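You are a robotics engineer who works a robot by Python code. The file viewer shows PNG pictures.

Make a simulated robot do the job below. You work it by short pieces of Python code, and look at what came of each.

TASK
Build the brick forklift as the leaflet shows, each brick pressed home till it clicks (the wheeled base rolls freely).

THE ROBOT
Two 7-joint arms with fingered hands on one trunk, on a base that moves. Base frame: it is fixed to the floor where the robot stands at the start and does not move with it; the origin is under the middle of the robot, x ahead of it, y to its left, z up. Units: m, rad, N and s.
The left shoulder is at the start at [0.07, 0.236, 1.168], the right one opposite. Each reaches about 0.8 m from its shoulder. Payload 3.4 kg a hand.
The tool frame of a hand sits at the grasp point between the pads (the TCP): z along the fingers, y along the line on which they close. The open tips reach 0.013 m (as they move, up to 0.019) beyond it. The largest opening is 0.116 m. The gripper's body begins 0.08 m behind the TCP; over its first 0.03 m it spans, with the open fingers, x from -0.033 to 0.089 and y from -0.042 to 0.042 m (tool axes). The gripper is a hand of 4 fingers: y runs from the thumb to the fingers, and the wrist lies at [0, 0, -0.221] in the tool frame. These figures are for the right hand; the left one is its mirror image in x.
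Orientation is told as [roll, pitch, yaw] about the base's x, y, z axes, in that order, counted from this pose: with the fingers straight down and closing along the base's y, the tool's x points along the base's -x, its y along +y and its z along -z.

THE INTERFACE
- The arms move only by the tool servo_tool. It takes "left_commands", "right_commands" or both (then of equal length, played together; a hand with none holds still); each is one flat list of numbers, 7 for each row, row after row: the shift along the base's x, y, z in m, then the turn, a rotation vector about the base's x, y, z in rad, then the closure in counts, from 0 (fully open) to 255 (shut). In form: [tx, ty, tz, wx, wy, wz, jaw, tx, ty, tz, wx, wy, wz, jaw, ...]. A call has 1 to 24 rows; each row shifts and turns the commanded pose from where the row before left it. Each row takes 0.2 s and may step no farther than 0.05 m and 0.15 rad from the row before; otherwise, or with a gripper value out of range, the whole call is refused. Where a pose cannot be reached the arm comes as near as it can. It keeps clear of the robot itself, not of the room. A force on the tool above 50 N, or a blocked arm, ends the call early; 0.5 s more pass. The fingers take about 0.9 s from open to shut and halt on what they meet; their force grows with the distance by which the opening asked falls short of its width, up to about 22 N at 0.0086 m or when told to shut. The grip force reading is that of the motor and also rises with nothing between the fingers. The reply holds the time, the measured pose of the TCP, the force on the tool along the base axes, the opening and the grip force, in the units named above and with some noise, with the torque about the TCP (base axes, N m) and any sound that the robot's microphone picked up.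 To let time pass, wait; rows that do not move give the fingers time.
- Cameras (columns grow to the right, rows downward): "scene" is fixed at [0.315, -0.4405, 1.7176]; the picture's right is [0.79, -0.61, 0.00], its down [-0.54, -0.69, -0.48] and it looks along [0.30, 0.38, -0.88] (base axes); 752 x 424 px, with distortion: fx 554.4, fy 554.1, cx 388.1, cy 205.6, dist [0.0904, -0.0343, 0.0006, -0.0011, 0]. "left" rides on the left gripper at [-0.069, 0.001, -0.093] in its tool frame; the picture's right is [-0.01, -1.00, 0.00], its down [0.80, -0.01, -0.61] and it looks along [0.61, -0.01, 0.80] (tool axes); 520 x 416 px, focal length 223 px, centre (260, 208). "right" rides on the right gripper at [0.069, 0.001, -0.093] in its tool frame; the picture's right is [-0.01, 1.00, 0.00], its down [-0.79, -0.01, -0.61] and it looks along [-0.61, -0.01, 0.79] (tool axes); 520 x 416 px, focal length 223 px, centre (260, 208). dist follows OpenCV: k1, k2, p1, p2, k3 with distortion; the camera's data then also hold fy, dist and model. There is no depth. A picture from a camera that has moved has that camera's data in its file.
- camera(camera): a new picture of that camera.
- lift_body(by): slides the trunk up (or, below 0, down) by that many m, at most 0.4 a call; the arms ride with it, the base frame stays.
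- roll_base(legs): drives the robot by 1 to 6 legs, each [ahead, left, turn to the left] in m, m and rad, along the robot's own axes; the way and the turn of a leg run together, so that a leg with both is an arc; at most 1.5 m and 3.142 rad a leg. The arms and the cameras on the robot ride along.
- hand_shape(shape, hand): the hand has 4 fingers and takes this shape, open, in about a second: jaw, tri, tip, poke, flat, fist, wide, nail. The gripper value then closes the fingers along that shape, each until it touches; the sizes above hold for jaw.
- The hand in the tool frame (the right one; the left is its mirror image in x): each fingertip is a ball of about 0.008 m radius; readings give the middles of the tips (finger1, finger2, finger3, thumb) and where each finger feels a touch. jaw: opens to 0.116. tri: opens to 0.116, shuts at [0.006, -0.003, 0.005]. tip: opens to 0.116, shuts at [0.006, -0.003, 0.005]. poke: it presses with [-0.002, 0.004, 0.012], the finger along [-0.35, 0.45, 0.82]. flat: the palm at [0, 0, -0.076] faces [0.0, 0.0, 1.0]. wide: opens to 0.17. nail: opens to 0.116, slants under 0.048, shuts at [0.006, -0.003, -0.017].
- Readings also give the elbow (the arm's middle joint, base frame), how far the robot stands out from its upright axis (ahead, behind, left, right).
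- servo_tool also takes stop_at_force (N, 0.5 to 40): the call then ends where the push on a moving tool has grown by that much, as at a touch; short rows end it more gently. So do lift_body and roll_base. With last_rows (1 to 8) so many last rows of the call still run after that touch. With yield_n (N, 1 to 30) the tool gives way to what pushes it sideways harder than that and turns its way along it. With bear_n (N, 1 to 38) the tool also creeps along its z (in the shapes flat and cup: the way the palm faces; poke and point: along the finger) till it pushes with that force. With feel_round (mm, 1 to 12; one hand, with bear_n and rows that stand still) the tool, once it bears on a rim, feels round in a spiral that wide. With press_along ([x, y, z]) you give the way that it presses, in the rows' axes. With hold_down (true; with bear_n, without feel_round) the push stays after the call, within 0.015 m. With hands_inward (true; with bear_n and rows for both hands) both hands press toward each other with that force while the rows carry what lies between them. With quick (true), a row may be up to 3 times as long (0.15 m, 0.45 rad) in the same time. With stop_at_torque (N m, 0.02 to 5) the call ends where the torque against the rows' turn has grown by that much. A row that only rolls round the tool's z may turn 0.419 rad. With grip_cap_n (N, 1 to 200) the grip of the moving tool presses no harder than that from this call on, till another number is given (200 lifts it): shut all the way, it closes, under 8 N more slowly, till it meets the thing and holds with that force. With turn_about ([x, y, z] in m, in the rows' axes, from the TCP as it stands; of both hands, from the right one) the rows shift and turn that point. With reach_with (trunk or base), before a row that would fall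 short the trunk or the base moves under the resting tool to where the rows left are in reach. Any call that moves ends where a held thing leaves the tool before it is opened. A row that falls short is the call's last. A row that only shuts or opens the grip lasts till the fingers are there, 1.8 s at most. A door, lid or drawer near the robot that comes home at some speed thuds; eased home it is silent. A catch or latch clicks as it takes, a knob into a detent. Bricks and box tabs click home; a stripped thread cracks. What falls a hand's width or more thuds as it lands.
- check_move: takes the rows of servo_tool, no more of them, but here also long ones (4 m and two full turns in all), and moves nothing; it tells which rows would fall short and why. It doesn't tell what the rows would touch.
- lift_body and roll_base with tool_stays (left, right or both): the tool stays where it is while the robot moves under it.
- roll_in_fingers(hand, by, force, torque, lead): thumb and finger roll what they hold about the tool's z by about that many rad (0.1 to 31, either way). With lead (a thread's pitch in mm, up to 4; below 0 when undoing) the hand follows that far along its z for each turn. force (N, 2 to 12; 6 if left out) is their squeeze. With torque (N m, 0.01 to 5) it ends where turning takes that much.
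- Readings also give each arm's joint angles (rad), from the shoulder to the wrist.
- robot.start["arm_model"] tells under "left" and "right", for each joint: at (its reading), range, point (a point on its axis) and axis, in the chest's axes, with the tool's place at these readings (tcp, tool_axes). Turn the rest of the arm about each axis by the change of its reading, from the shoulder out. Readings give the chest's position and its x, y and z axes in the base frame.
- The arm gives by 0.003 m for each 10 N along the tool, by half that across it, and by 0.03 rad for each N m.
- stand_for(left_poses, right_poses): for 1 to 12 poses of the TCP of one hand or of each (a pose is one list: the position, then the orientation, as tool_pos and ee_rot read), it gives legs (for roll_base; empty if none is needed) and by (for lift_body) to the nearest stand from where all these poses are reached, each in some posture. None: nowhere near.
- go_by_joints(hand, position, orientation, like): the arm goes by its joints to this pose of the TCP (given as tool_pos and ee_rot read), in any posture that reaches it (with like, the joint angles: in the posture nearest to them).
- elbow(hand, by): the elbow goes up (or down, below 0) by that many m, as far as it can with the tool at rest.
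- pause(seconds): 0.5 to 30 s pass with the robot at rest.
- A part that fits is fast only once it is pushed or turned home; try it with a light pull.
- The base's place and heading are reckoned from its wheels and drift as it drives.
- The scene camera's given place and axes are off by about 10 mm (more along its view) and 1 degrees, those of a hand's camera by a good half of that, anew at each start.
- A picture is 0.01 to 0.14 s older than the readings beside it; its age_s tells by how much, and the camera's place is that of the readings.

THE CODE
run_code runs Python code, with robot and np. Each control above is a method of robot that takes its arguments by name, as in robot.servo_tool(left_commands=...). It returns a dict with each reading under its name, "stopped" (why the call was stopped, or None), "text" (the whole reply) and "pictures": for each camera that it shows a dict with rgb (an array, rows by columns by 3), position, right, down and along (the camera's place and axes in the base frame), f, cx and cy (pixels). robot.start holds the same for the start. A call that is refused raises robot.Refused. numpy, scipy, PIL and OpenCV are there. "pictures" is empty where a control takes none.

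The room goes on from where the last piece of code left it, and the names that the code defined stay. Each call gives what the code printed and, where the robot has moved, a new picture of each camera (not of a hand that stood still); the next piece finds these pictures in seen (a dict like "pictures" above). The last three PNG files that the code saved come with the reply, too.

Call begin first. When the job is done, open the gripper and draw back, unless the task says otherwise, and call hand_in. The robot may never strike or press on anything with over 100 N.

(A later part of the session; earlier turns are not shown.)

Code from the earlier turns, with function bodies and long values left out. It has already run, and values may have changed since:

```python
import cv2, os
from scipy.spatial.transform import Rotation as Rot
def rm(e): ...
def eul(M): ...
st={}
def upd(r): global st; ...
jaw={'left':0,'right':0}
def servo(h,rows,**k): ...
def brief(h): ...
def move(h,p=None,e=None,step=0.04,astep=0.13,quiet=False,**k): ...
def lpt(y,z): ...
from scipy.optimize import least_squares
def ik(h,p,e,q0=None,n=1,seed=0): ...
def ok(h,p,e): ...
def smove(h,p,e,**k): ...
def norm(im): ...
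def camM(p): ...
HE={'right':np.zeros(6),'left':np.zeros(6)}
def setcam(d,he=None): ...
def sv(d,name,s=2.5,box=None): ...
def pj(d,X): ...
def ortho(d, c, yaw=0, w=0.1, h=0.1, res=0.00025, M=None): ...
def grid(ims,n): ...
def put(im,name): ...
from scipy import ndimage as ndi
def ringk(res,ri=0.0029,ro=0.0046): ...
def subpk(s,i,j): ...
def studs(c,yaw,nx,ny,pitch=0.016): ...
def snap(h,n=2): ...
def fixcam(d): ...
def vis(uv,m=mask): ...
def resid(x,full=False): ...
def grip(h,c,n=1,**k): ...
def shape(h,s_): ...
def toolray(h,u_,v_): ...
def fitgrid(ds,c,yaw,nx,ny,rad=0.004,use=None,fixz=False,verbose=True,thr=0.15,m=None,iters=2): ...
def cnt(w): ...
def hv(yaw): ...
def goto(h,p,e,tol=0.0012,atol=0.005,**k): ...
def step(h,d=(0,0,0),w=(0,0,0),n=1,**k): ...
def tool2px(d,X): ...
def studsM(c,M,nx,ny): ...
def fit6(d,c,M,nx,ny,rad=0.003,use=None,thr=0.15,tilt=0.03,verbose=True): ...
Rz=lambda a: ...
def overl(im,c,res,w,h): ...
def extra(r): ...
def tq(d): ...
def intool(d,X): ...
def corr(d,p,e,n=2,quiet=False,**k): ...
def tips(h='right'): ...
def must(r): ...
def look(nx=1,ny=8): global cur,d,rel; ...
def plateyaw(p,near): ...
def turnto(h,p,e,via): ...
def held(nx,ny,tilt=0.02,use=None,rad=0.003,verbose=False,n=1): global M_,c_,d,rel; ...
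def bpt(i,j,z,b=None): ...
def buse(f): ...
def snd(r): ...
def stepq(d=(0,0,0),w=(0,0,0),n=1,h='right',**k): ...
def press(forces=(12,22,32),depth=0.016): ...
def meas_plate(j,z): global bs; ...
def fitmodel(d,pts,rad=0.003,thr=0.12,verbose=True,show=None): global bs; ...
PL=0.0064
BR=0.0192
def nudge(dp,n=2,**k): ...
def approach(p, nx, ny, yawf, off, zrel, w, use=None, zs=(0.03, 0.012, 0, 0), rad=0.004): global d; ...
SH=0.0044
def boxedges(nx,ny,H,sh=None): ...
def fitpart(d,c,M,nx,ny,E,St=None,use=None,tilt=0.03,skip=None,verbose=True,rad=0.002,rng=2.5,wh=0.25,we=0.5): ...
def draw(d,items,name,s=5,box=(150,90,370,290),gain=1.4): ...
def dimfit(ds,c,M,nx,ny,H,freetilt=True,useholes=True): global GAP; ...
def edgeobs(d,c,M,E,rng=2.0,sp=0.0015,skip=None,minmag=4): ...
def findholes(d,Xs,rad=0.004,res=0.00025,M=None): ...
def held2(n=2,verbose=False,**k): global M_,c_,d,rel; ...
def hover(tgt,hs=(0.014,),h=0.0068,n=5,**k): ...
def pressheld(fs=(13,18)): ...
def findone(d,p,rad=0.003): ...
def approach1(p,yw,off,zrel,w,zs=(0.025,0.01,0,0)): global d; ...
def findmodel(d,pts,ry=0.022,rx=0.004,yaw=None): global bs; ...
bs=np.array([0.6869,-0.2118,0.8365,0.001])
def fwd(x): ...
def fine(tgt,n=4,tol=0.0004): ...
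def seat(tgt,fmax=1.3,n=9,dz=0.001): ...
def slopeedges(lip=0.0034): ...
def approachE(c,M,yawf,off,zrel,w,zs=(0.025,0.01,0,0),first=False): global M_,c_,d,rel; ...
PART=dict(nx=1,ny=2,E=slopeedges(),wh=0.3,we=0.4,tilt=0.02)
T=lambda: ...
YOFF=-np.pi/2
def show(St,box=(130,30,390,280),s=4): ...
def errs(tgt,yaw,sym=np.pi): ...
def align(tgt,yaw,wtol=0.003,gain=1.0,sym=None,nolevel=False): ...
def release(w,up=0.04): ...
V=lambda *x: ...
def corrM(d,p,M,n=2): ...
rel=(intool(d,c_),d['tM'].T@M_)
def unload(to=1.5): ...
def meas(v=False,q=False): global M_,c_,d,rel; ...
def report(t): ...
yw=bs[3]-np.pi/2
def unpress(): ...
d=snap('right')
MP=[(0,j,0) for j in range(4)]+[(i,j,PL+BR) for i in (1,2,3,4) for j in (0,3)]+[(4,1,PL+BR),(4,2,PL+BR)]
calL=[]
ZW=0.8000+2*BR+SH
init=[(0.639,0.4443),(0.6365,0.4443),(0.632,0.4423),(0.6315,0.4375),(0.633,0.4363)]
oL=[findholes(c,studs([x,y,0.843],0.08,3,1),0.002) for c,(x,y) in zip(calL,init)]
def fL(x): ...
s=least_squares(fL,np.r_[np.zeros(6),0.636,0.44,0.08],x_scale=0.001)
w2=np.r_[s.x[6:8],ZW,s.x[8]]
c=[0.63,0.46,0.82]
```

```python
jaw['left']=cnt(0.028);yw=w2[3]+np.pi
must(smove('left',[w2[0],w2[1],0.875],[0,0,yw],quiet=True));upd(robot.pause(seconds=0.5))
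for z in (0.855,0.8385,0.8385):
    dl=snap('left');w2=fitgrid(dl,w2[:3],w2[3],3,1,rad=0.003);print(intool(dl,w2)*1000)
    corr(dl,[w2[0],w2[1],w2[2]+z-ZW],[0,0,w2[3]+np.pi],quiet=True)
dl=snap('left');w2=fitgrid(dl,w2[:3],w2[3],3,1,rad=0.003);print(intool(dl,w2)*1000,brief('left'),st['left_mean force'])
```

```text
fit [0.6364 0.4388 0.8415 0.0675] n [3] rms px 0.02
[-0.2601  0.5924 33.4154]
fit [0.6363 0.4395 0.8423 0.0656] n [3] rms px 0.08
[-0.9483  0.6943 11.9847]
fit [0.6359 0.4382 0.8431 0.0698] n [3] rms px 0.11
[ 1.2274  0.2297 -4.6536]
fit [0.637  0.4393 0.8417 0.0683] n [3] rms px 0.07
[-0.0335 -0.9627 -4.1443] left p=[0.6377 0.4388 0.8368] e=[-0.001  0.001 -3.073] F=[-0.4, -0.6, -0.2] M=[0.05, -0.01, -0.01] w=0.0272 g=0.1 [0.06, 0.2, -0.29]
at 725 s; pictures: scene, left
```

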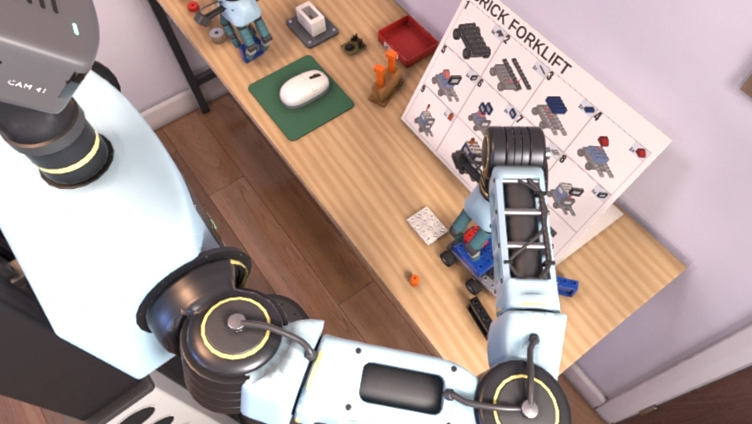

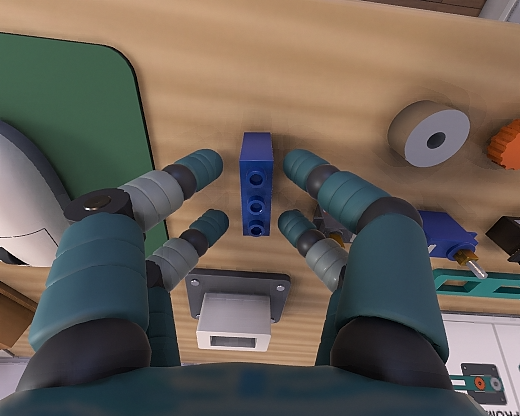

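```python
jaw['left']=255
must(step('left',n=7,grip_cap_n=6));print(tips('left'))
must(step('left',[0,0,0.01],n=3));must(step('left',[0,0,0.06],n=6))
dl=snap('left');sv(dl,'a.png',4,(160,90,360,270))
assert st['left_gripper_width']>0.008
must(smove('left',[0.62,0.08,0.905],[0,0,1.571],step=0.02,astep=0.08,quiet=True))
goto('left',[0.62,0.08,0.847],[0,0,1.571],step=0.01)
r=stepq([0,0,-0.014],n=14,h='left',stop_at_force=2)
stepq(n=3,h='left',grip_cap_n=2)
grip('left',cnt(0.030),3,grip_cap_n=200)
must(stepq([0,0,0.05],n=8,h='left'))
dl=snap('left');w2=fitgrid(dl,[0.62,0.08,ZW],np.pi/2,3,1,rad=0.004)
```

```text
left p=[0.6377 0.4388 0.8367] e=[-0.001  0.001 -3.073] F=[0.1, -0.5, -0.1] M=[0.01, 0.01, 0.02] w=0.0113 g=5.5 ['right_mean force: [0.21, 0.06, -0.07]']
tips y [ 15.1  14.1 -14.1 -12. ] z [4.7 4.  4.  4.3]
left p=[0.6361 0.4385 0.8479] e=[-0.001  0.001 -3.073] F=[-1.1, 0.2, -0.5] M=[0.0, 0.0, -0.02] w=0.0113 g=6.0 []
left p=[0.6361 0.4382 0.9085] e=[-0.001  0.001 -3.073] F=[0.6, 0.0, 0.1] M=[0.04, -0.02, -0.02] w=0.0113 g=5.5 []
left p=[0.6193 0.0814 0.8468] e=[-0.002 -0.005  1.572] F=[-0.3, -0.1, -0.4] M=[0.01, 0.01, -0.03] w=0.0115 g=6.0
STOPPED stopped in row 13 (left hand): the force on the tool changed by as much as was asked; the commanded pose now lies on the row's line, as far along as the tool got
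left p=[0.6201 0.0807 0.8361] e=[ 0.002 -0.008  1.573] F=[0.5, -0.7, 2.5] M=[0.02, 0.01, -0.06] w=0.0115 g=6.2 []
left p=[0.6201 0.0807 0.8363] e=[ 0.    -0.008  1.573] F=[0.9, -1.1, 2.2] M=[0.0, 0.0, -0.01] w=0.01 g=2.2 ['right_mean force: [-0.06, -0.2, 0.25]']
left p=[0.6193 0.0816 0.8856] e=[-0.001 -0.008  1.573] F=[-0.1, -0.3, 0.2] M=[0.03, 0.03, 0.04] w=0.0301 g=0.1 []
fit [0.6195 0.0808 0.841  1.607 ] n [3] rms px 0.03
at 747 s; pictures: scene, left, a.png
```

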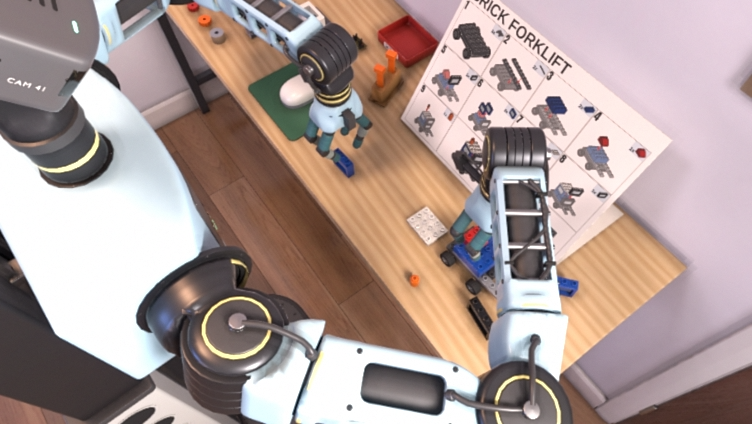

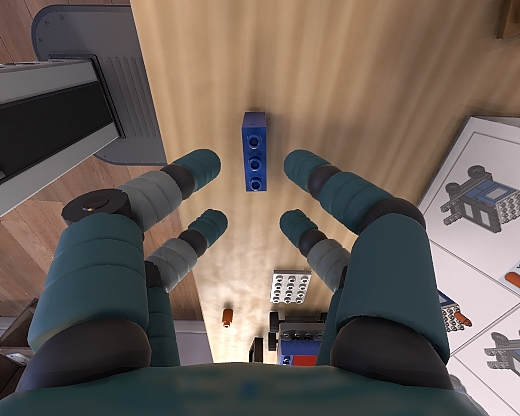

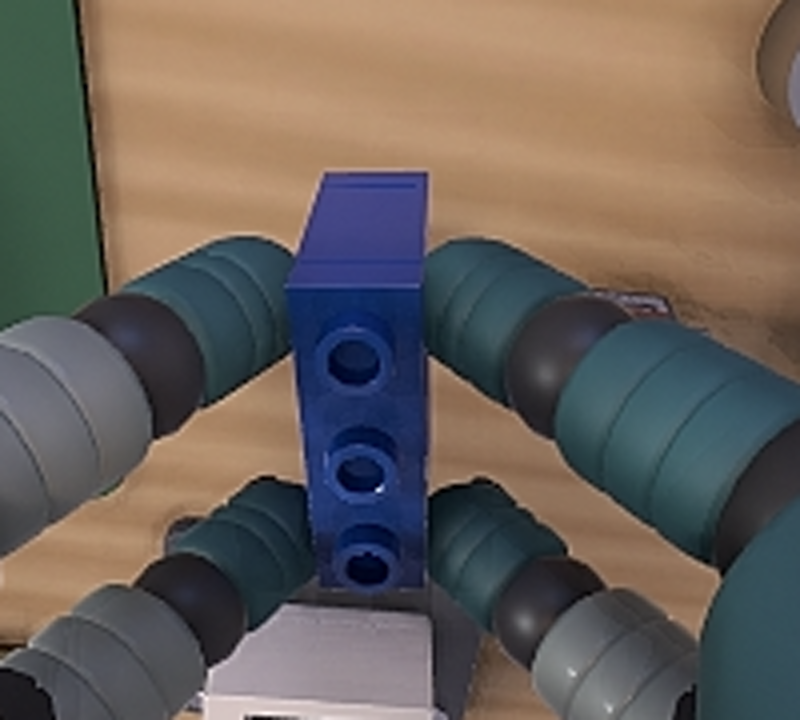

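```python
must(smove('left',[0.66,0.10,0.93],[0,0,1.571],quiet=True))
jaw['right']=cnt(0.03)
must(smove('right',[0.69,-0.33,0.93],[0,0,0],quiet=True))
goto('right',[0.6865,-0.368,0.885],[0,0,1.30])
d=snap('right');k2=fitgrid(d,[0.6865,-0.368,ZW],-0.27,1,4,rad=0.004)
St14=studsM(np.zeros(3),np.eye(3),1,4)
PART=dict(nx=1,ny=4,E=boxedges(1,4,2*BR),wh=0.3,we=0.4,tilt=0.03);HB=2*BR+SH
c_,M_=fitpart(d,k2[:3],Rz(k2[3]),**{**PART,'tilt':0.002});print(c_,Rot.from_matrix(M_).as_euler('xyz'))
approachE(c_,M_,lambda y:y+np.pi/2,0,-0.0042,0.028)
held2(verbose=True)
draw(d,[(c_,M_,PART['E'],St14,(255,255,0))],'a.png',6,(190,100,330,270),gain=2)
```

```text
right p=[ 0.6862 -0.3682  0.8861] e=[0.    0.    1.304] F=[0.3, 0.2, 0.3] M=[0.02, 0.0, -0.01] w=0.0304 g=0.0
fit [ 0.6872 -0.3671  0.8423 -0.2733] n [4] rms px 0.04
   holes 4 0.47 edges {'b0': (10, -0.28), 't0': (10, 0.04), 't1': (42, 0.06), 't2': (8, -0.4), 't3': (42, 0.11), 'v0': (25, -0.13), 'v3': (25, 0.14)}
[ 0.6876 -0.3663  0.8414] [-0.0134  0.     -0.274 ]
    [ 0.6866 -0.3653  0.8411] in tool [ 0.34  0.26 21.65] dyaw -0.008 [-0.3, 0.0, 0.1]
    [ 0.6884 -0.3658  0.842 ] in tool [0.33 0.2  4.99] dyaw 0.0009 [0.2, 0.0, 0.0]
    [ 0.6882 -0.3662  0.8425] in tool [-0.6   0.2  -4.44] dyaw 0.0011 [0.8, 0.4, 0.2]
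    [ 0.6877 -0.3662  0.8404] in tool [-0.26 -0.53 -4.1 ] dyaw 0.0011 [0.0, 0.0, 0.7]
   holes 4 0.59 edges {'b0': (10, -0.23), 't0': (10, 0.04), 't1': (42, 0.05), 't2': (8, -0.94), 't3': (42, 0.07), 'v0': (25, -0.09), 'v3': (25, 0.13)}
   held [ 0.6877 -0.3662  0.8404] tilt [-0.0148  0.0021] in tool [-0.28 -0.53 -4.08]
at 761 s; pictures: scene, right, left, a.png
```

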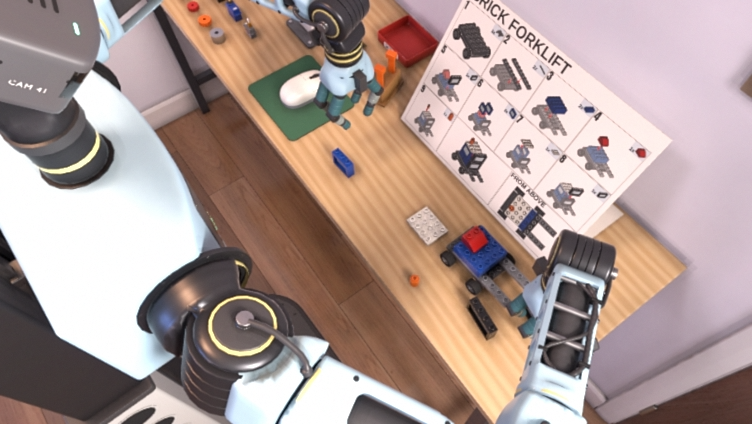

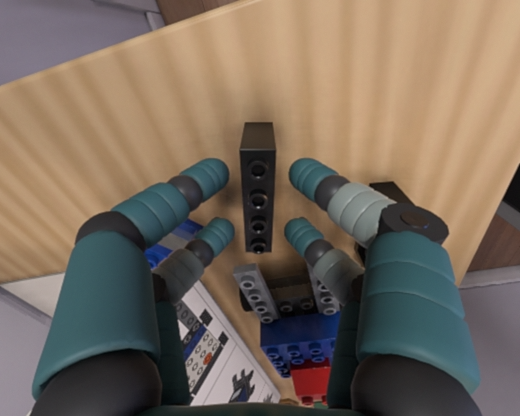

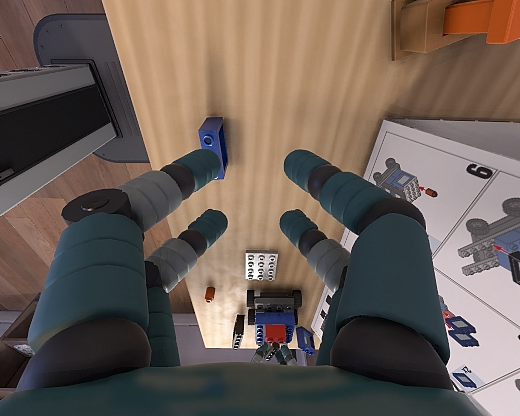

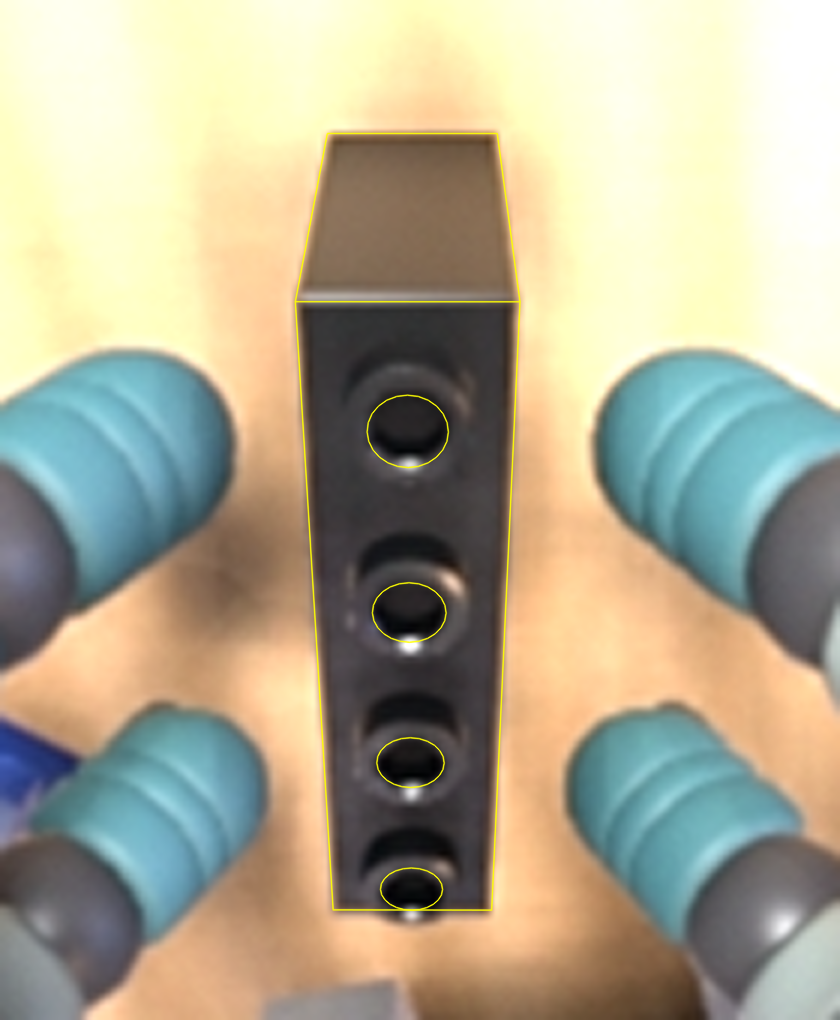

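```python
def truepose(d,c,yaw,nx,ny,zt):
    x=fitgrid(d,[c[0],c[1],zt],yaw,nx,ny,rad=0.002);print('   true z',zt,'diff',(x[2]-zt)*1000)
    return x[:3],Rz(x[3])
def rawfit(v=False):
    global raw
    c,M=fitpart(d,tq(d)+d['tM']@raw[0],d['tM']@raw[1],verbose=v,**PART);raw=(intool(d,c),d['tM'].T@M);return c,M
def setbias(ct,Mt):
    global BIAS,raw
    raw=(intool(d,ct),d['tM'].T@Mt)
    for k in range(2): c,M=rawfit()
    BIAS=(M.T@(ct-c),M.T@Mt);print('   bias',BIAS[0]*1000,Rot.from_matrix(BIAS[1]).as_rotvec()*1000)
def track(update=True,v=False):
    global d,rel,c_,M_
    d=snap('right',3);c,M=rawfit(v);c2=c+M@BIAS[0];M2=M@BIAS[1];new=(intool(d,c2),d['tM'].T@M2)
    dv=new[0]-rel[0];dr=Rot.from_matrix(new[1]@rel[1].T).as_rotvec()
    if update: rel=new
    c_=tq(d)+d['tM']@rel[0];M_=d['tM']@rel[1]
    print('   in tool',(new[0]*1000).round(2),'change',(dv*1000).round(2),(dr*1000).round(1))
PART['skip']=('t2','t0')
d=snap('right',3);ct,Mt=truepose(d,c_,np.arctan2(M_[1,0],M_[0,0]),1,4,ZW);setbias(ct,Mt);rel=(intool(d,ct),d['tM'].T@Mt)
grip('right',cnt(0.020),2)
jaw['right']=255
must(step('right',n=6,grip_cap_n=4));track()
must(stepq(n=5,grip_cap_n=200));track();print(tips())
must(stepq([0,0,0.008],n=3));track()
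must(stepq([0,0,0.05],n=6));track(v=True)
draw(d,[(c_,M_,PART['E'],St14,(255,255,0))],'a.png',6,(190,100,330,270),gain=2)
```

```text
fit [ 0.6873 -0.3671  0.8414 -0.2748] n [4] rms px 0.09
   true z 0.8428 diff -1.374734759564511
   bias [-0.1179 -1.0437  1.4175] [13.6041  1.918  -0.5724]
right p=[ 0.6868 -0.3673  0.8369] e=[0.    0.001 1.296] F=[0.0, 0.6, 0.2] M=[-0.01, 0.02, 0.01] w=0.0176 g=4.5 ['right_mean force: [-0.25, -0.28, 0.27]', 'right_touch: [[0.0173, 0.0069, 0.0041], [-0.02, 0.0073, 0.0043], [-0.0179, -0.0096, 0.0041], [0.0191, -0.0089, 0.0045]]']
   in tool [ 0.66 -1.05 -5.16] change [-0.08 -0.64 -0.05] [ -0.3   4.1 -24. ]
right p=[ 0.6868 -0.3673  0.8368] e=[0.    0.001 1.296] F=[-0.7, 0.0, -0.3] M=[-0.01, -0.04, 0.01] w=0.0176 g=22.1 ['right_mean force: [0.21, -0.1, 0.1]']
   in tool [ 0.63 -0.58 -5.72] change [-0.04  0.47 -0.56] [10.2  8.7 13.9]
tips y [ 13.   11.6 -14.1 -14.5] z [2.8 3.2 2.9 3.5]
right p=[ 0.6877 -0.3646  0.8457] e=[0.    0.001 1.296] F=[0.0, 0.9, -0.3] M=[0.02, 0.01, 0.0] w=0.0176 g=22.0 []
   in tool [ 0.57 -0.59 -5.68] change [-0.05 -0.02  0.04] [0.5 0.9 0.6]
right p=[ 0.6882 -0.3673  0.8953] e=[-0.001  0.001  1.296] F=[0.4, 1.2, -0.5] M=[-0.01, 0.0, 0.01] w=0.0177 g=22.2 []
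   holes 4 0.49 edges {'b0': (10, -0.07), 't1': (32, -0.05), 't3': (39, -0.05), 'v0': (25, -0.1), 'v3': (25, 0.07)}
   in tool [ 0.71 -0.57 -5.85] change [ 0.13  0.02 -0.17] [ 0.9 -3.2  0.8]
at 768 s; pictures: scene, right, a.png
```

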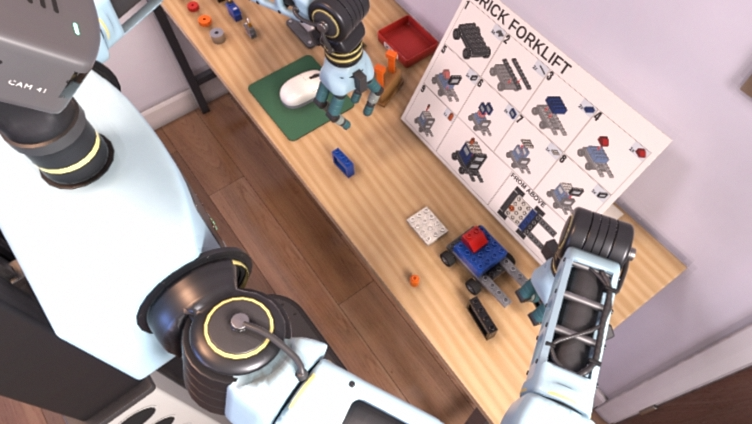

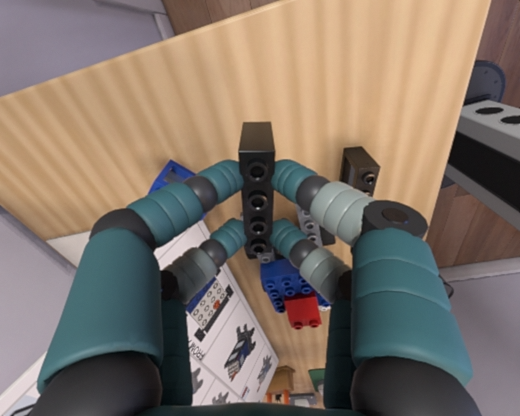

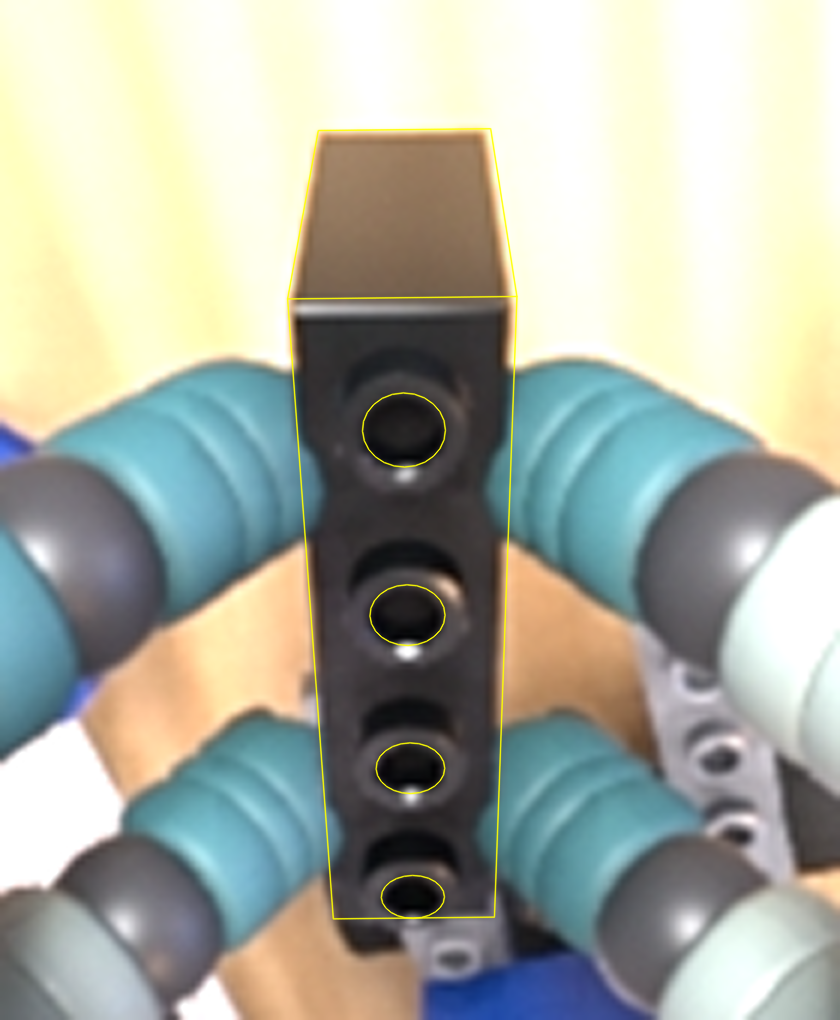

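```python
T=lambda:bpt(5,1.5,PL+2*BR);YOFF=np.pi/2;SYM=np.pi
t=T()
must(smove('right',[0.688,-0.34,0.915],[0,0,0.6],step=0.015,astep=0.08,quiet=True))
must(smove('right',[t[0],t[1]-0.008,0.91],[0,0,0],step=0.015,astep=0.08,quiet=True));upd(robot.pause(seconds=0.5))
track(False,True)
MP=[(i,0,PL) for i in (6,7,8)]+[(i,0,PL+BR) for i in (1,2,3,4)]+[(0,0,0),(1,1,PL+2*BR)]
findmodel(d,MP,ry=0.012);report(T())
show(St14,(100,40,420,280),4)
PH=0.52;ML=Rot.from_euler('x',-PH).as_matrix()@rm([0,0,np.pi/2]);eL=eul(ML);print(eL)
def holdpos(dy=0,dz=0): return bpt(0,1.5,0.008)+V(0,0.002+dy,dz)-ML@V(0.019,0,0.0035)
jaw['left']=0
must(smove('left',holdpos(0.04,0.06),eL,step=0.025,quiet=True));upd(robot.pause(seconds=0.5))
print(brief('left'),st['left_joint angles'],st['left_elbow'])
dl=snap('left');sv(dl,'b.png',4,(140,100,380,340))
```

```text
right p=[ 0.6849 -0.339   0.9142] e=[0.005 0.002 0.592] F=[-1.4, 0.3, -0.1] M=[-0.02, 0.03, 0.0] w=0.0177 g=21.6 ['right_touch: [[0.0188, 0.0069, 0.0035], [-0.0193, 0.0073, 0.0034], [-0.0194, -0.0091, 0.0025], [0.0189, -0.0091, 0.0026]]']
right p=[ 0.6894 -0.2717  0.9102] e=[-0.002  0.002  0.003] F=[0.6, 0.7, -0.2] M=[-0.01, 0.02, -0.05] w=0.0177 g=21.7 ['right_touch: [[0.0191, 0.0074, 0.0028], [-0.019, 0.0066, 0.0024], [-0.0198, -0.009, 0.0029], [0.019, -0.0092, 0.002]]']
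   holes 4 0.6 edges {'b0': (10, -0.04), 't1': (20, 0.15), 't3': (29, 0.18), 'v0': (25, 0.02), 'v3': (24, -0.11)}
   in tool [ 1.14 -0.63 -6.55] change [ 0.44 -0.06 -0.7 ] [ 1.4 -6.9  8.2]
   shift [ 0.4 -0.8] score 0.348271 next 0.08248345
   model [ 0.6865 -0.2258  0.8361  0.0019] n 8 / 9 rms 0.11
   ERR mm [ -1.43   7.97 -34.51] mrad [ 12.2 -11.6 -10.8] in tool [ 0.7 -0.6 -5.9] model [ 0.6865 -0.2258  0.8361  0.0019]
[-0.      0.52    1.5708]
left p=[ 0.686  -0.1266  0.8952] e=[0.005 0.523 1.573] F=[0.4, -0.1, -0.1] M=[0.03, -0.03, -0.02] w=0.1154 g=0.1 ['right_touch: [[0.0189, 0.0069, 0.0026], [-0.0191, 0.0067, 0.0032], [-0.0187, -0.0091, 0.0029], [0.0183, -0.0097, 0.0022]]']
left p=[ 0.686  -0.1269  0.8953] e=[0.002 0.524 1.572] F=[-1.0, 0.0, 0.3] M=[0.0, 0.01, -0.01] w=0.1154 g=0.1 [1.21, 0.197, -1.384, 1.457, -1.744, 1.147, 1.18] [0.5523, 0.2605, 1.0783]
at 776 s; pictures: scene, right, left, a.png, b.png
```

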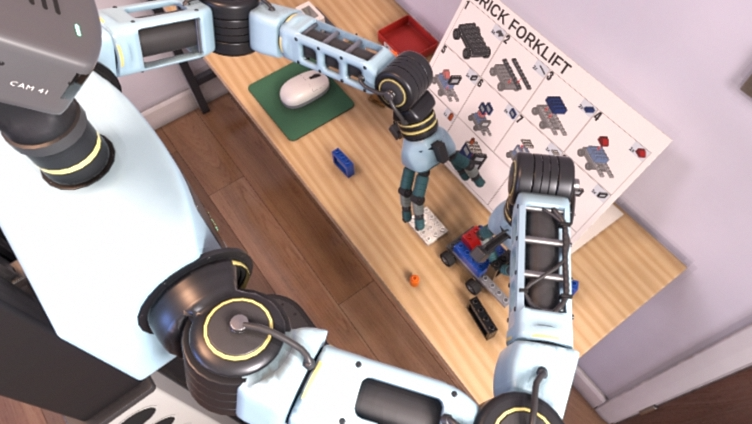

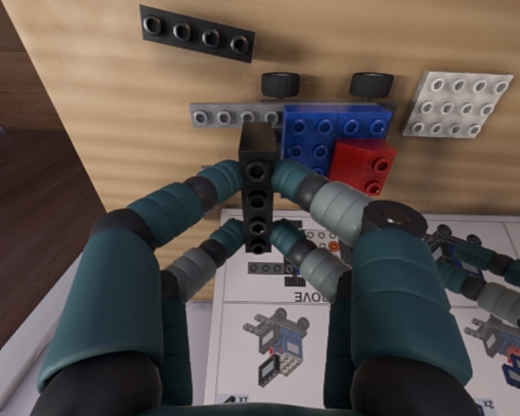

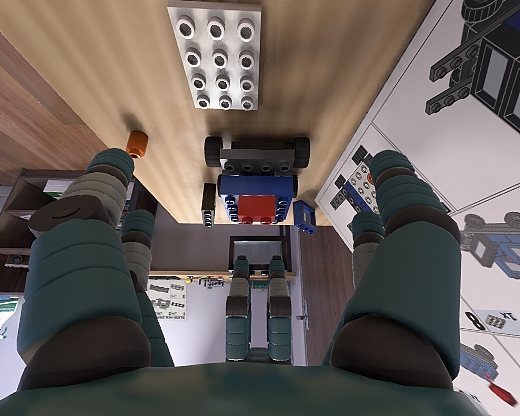

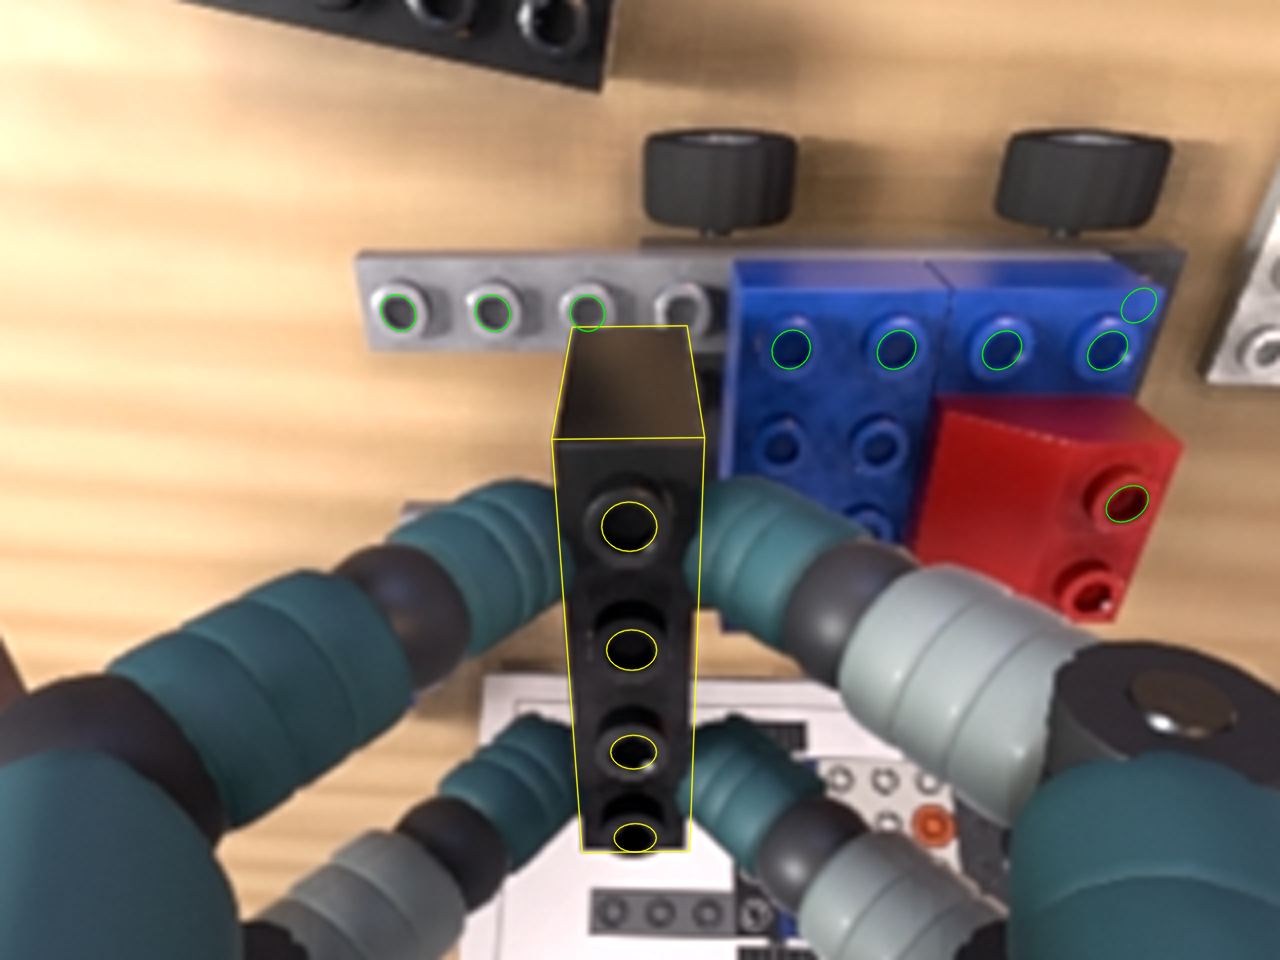

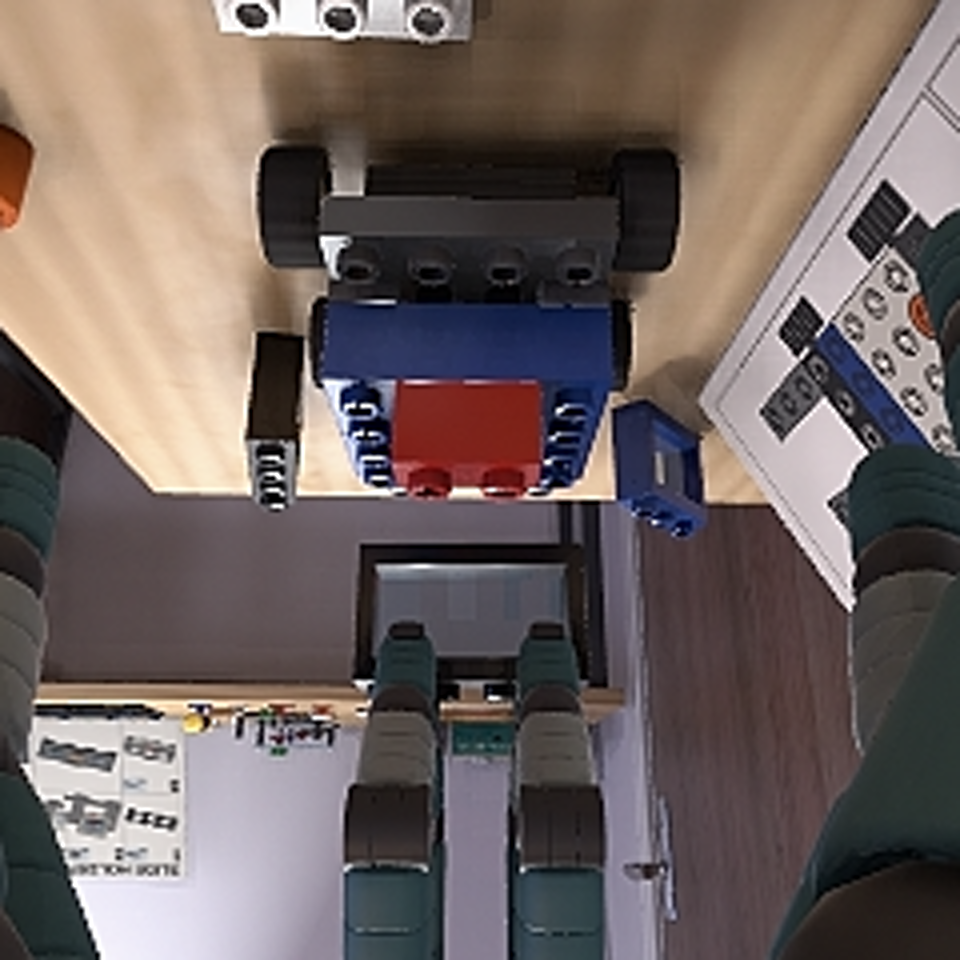

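```python
def meas(v=False):
    global d,c_,M_
    d=snap('right',2);c_=tq(d)+d['tM']@rel[0];M_=d['tM']@rel[1];fitmodel(d,MP,verbose=v)
def segshift(d,A,B,dirn,rng=0.003):
    im=(np.clip(d['rgb'],0,None)/100)**1.5;ss=np.arange(-rng-0.001,rng+0.00101,0.0001);ts=np.linspace(0,1,25)
    X=A+ts[None,:,None]*(B-A)+ss[:,None,None]*dirn;uv=pj(d,X)
    prof=np.stack([ndi.map_coordinates(im[...,ch],[uv[...,1],uv[...,0]],order=1) for ch in range(3)],-1)
    g=np.linalg.norm(ndi.gaussian_filter1d(prof,3,axis=0,order=1),axis=-1);g=np.sqrt(g).mean(1)
    return ss[10+g[10:-10].argmax()]
def leftx(zref,iref,zwin,name='b.png',zc=None):
    global dl
    dl=snap('left',3);ex=Rz(bs[3])[:,0]
    a=[segshift(dl,bpt(iref[0],j,zref),bpt(iref[1],j,zref),ex) for j in (-0.5,3.5)]
    b=[segshift(dl,bpt(4.5,j,zwin[0])+fwd(GAPF),bpt(4.5,j,zwin[1])+fwd(GAPF),ex) for j in (-0.5,3.5)]
    print('   left cam: ref edges',np.array(a)*1000,'window edges',np.array(b)*1000,'=> move x by',(np.mean(a)-np.mean(b))*1000)
    M=np.stack([ex,V(0,0,1),V(0,0,0)],1)
    im,_=ortho(dl,bpt(4.5,1.5,zc or PL+BR+0.005),M=M,w=0.11,h=0.09,res=0.0001);im=np.clip(im*1.3,0,255).astype('u1')
    for x_ in (-0.032,0.032): i=int((x_+np.mean(a)+0.055)/0.0001);cv2.line(im,(i,0),(i,900),(255,255,0),1)
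    put(im,name);return np.mean(a)-np.mean(b)
MP=[(i,0,PL) for i in (6,7,8)]+[(i,0,PL+BR) for i in (1,2,3,4)]
meas();align(T()+fwd(0.003)+[0,0,0.028],bs[3]+YOFF)
meas();report(T());align(T()+fwd(0.002)+[0,0,0.008],bs[3]+YOFF,wtol=0.006)
meas(True);report(T());GAPF=0.002
leftx(PL+BR-SH,(3.3,4.4),(PL+BR+0.003,PL+BR+0.016))
show(St14,(100,40,420,280),4)
```

```text
ERR mm [  0.11   2.92 -28.7 ] mrad [ 4.2  6.3 -1.9] in tool [ 0.7 -0.6 -5.9] model [ 0.6876 -0.2257  0.8363  0.0028]
   model [ 0.6864 -0.2246  0.8369  0.0007] n 7 / 7 rms 0.12
   ERR mm [ 0.23  1.87 -9.04] mrad [ 3.2  3.3 -2.9] in tool [ 0.7 -0.6 -5.9] model [ 0.6864 -0.2246  0.8369  0.0007]
   left cam: ref edges [1.  0.1] window edges [0.2 0.4] => move x by 0.24999999999999936
at 779 s; pictures: scene, right, b.png, a.png
```

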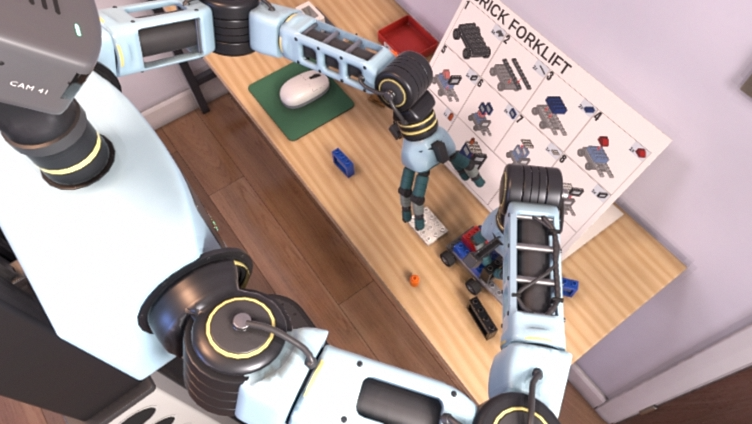

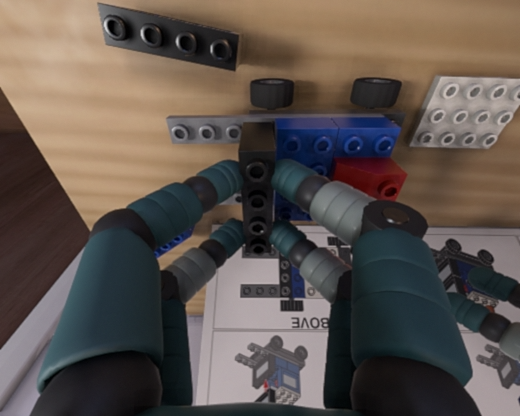

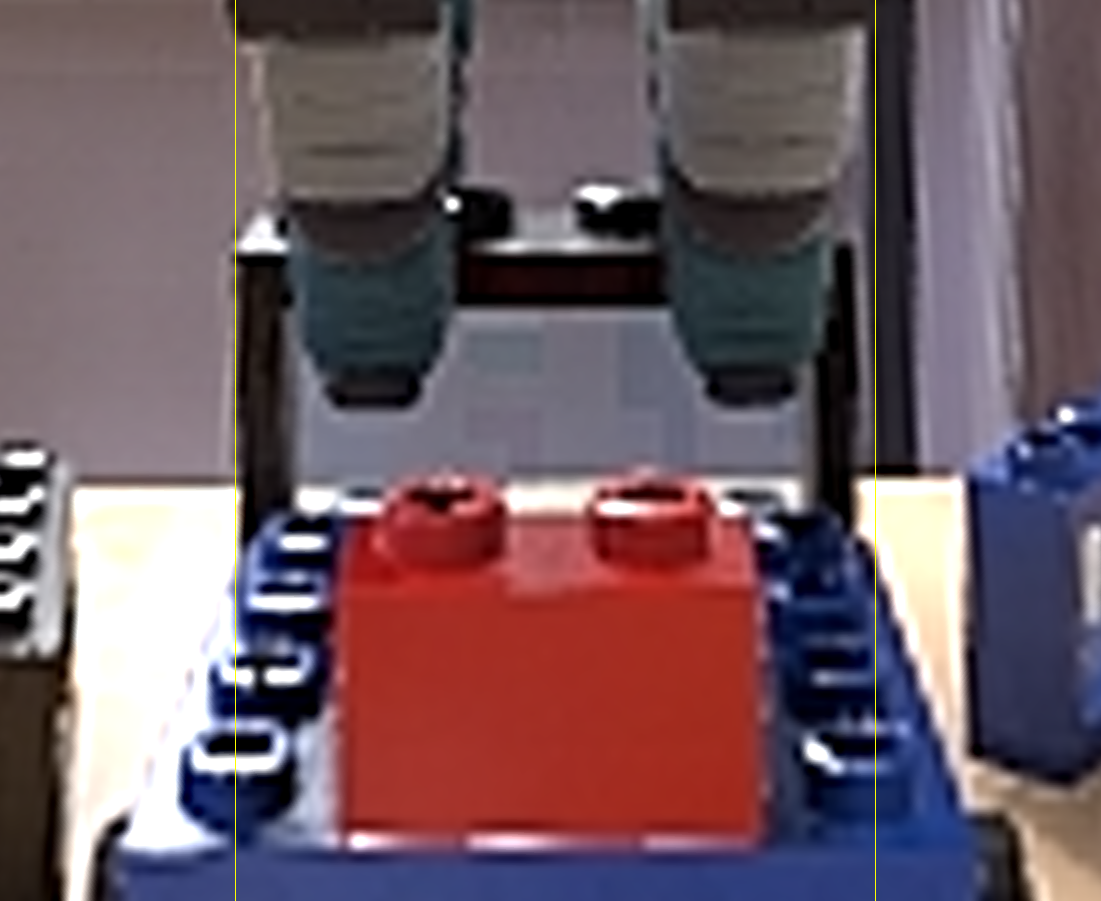

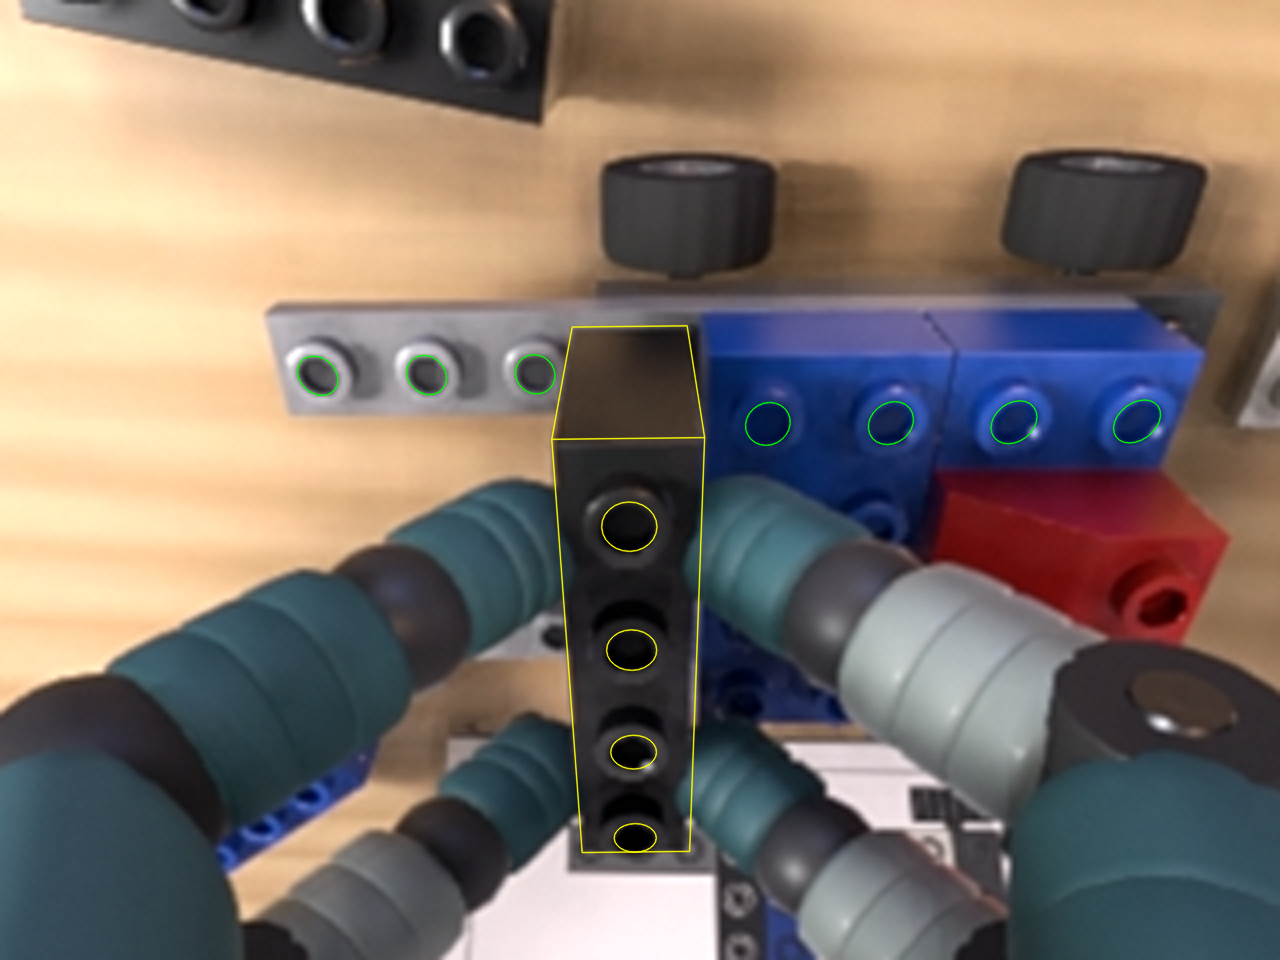

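```python
grip('left',255,1,grip_cap_n=200)
goto('left',holdpos(0.008,0.025),eL,step=0.015)
goto('left',holdpos(0.001,0.008),eL,step=0.006)
meas(True);report(T())
dl=snap('left');sv(dl,'b.png',4,(140,100,380,340))
print((tq(dl)-holdpos())*1000)
```

```text
left p=[ 0.6871 -0.1552  0.863 ] e=[0.006 0.522 1.574] F=[0.2, 0.1, -0.2] M=[0.01, 0.02, 0.03] w=0.0 g=22.1 ['right_touch: [[0.0193, 0.0067, 0.0034], [-0.0188, 0.0068, 0.0039], [-0.0192, -0.0091, 0.0024], [0.0192, -0.0091, 0.0032]]']
left p=[ 0.6872 -0.1556  0.8628] e=[0.003 0.522 1.572] F=[-0.4, -0.3, 0.1] M=[-0.01, -0.01, 0.02] w=0.0 g=22.0
left p=[ 0.6874 -0.1632  0.848 ] e=[-0.001  0.515  1.569] F=[-0.4, 0.2, -0.4] M=[-0.03, 0.04, -0.02] w=0.0 g=22.0 ['right_touch: [[0.0182, 0.007, 0.0034], [-0.0187, 0.0065, 0.0036], [-0.019, -0.0093, 0.0036], [0.0186, -0.0093, 0.0027]]']
left p=[ 0.6855 -0.1627  0.8464] e=[-0.001  0.515  1.57 ] F=[0.2, -0.4, 0.8] M=[0.02, -0.03, -0.02] w=0.0 g=22.0 ['right_touch: [[0.0197, 0.0073, 0.0027], [-0.0192, 0.0077, 0.0028], [-0.0193, -0.0092, 0.0025], [0.0186, -0.0094, 0.002]]']
left p=[ 0.6862 -0.1636  0.8474] e=[-0.002  0.526  1.579] F=[-0.6, -0.3, 0.4] M=[0.0, -0.02, 0.02] w=0.0 g=22.1 ['right_touch: [[0.0191, 0.0078, 0.0031], [-0.0192, 0.0075, 0.0026], [-0.0193, -0.0088, 0.0032], [0.0197, -0.0086, 0.0026]]']
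left p=[ 0.6862 -0.1636  0.8474] e=[-0.002  0.526  1.579] F=[-0.6, -0.3, 0.4] M=[0.0, -0.02, 0.02] w=0.0 g=22.1
   model [ 0.6864 -0.2246  0.8369 -0.0011] n 7 / 7 rms 0.14
   ERR mm [ 0.23  1.93 -9.09] mrad [ 3.2  3.3 -2.8] in tool [ 0.7 -0.6 -5.9] model [ 0.6864 -0.2246  0.8369 -0.0011]
[-0.2463  0.7377  9.2926]
at 789 s; pictures: scene, left, b.png
```

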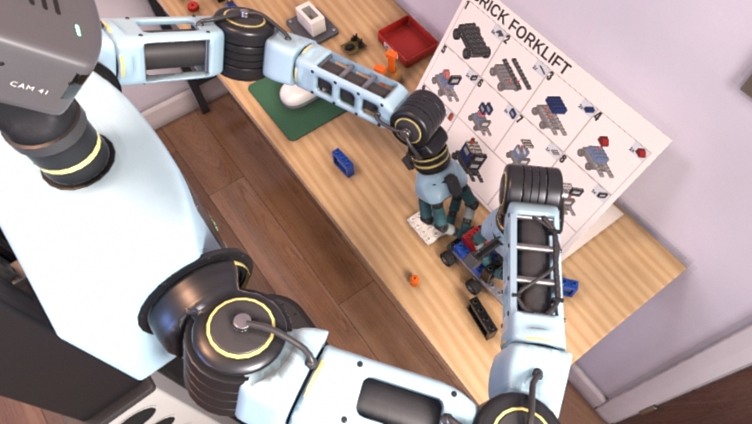

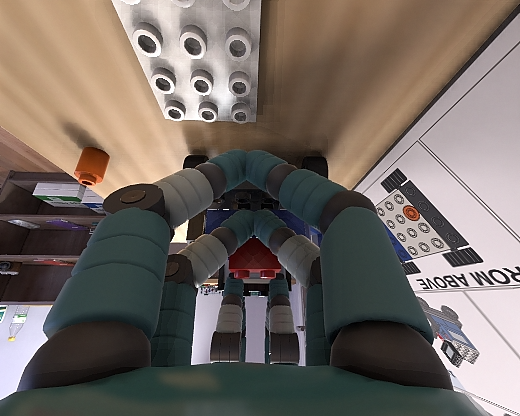

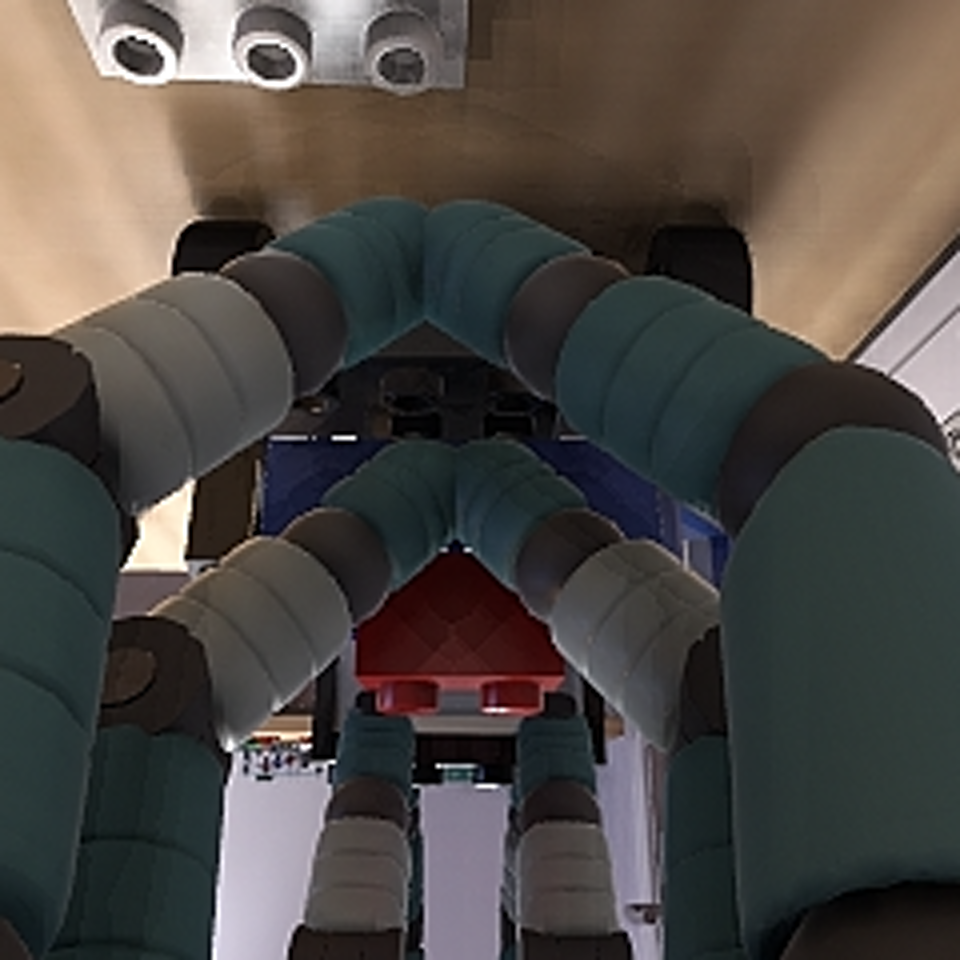

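```python
def lefttouch(first=0.005,f=1.2,n=10):
    must(servo('left',[[0,0,-first/4,0,0,0,255]]*4))
    for k in range(n):
        must(servo('left',[[0,0,-0.0005,0,0,0,255]]*2));r=upd(robot.pause(seconds=0.5));print(st['left_tool_pos'],st['left_mean force'],st.get('left_touch') if 'left_touch' in r else None)
        if st['left_mean force'][2]>f: break
lefttouch()
try:
    r=stepq(n=5,h='left',bear_n=2.5,hold_down=True,press_along=[0,0,-1]);print(r['text'][-600:])
except robot.Refused as e: print('refused',e)
meas(True);report(T())
```

```text
[0.6855, -0.163, 0.8397] [-0.34, -0.66, -0.13] None
[0.686, -0.1638, 0.8406] [-0.33, 0.0, 0.05] None
[0.6862, -0.164, 0.8404] [-0.55, 0.58, 1.22] None
left p=[ 0.6856 -0.1644  0.8397] e=[-0.004  0.531  1.577] F=[-0.2, 1.1, 3.6] M=[-0.07, 0.01, -0.05] w=0.0 g=22.2 ['left_still pressing with: 2.5', 'right_mean force: [-0.04, -0.83, -0.06]']
, -0.0141, 0.0029], [0.0186, -0.0145, 0.0035]]
right_touch: [[0.0197, 0.0064, 0.0031], [-0.0193, 0.0069, 0.0025], [-0.0184, -0.0093, 0.0028], [0.0197, -0.0088, 0.0032]]
right_joint angles: [1.232, 1.051, -1.358, 1.848, 1.382, -1.522, -0.784]
right_elbow: [0.4462, -0.4642, 1.1216]
left joints allow a turn about the tool's z of: [4.014, -1.92]
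trunk travel left (down, up): [-0.68, 0.26]
robot x, y, heading: [0.2278, -0.0023, 0.002]
stands out: [0.512, 0.263, 0.293, 0.53]
chest position: [0.2267, -0.0034, 1.1702]
chest axes: [[1.0, -0.0008, -0.0025], [0.0008, 1.0, 0.0012], [0.0025, -0.0012, 1.0]]
   model [ 0.6863 -0.2276  0.837  -0.0004] n 7 / 7 rms 0.14
   ERR mm [ 0.29 -0.84 -9.16] mrad [ 5.2  3.3 -3. ] in tool [ 0.7 -0.6 -5.9] model [ 0.6863 -0.2276  0.837  -0.0004]
at 795 s; pictures: scene, left
```

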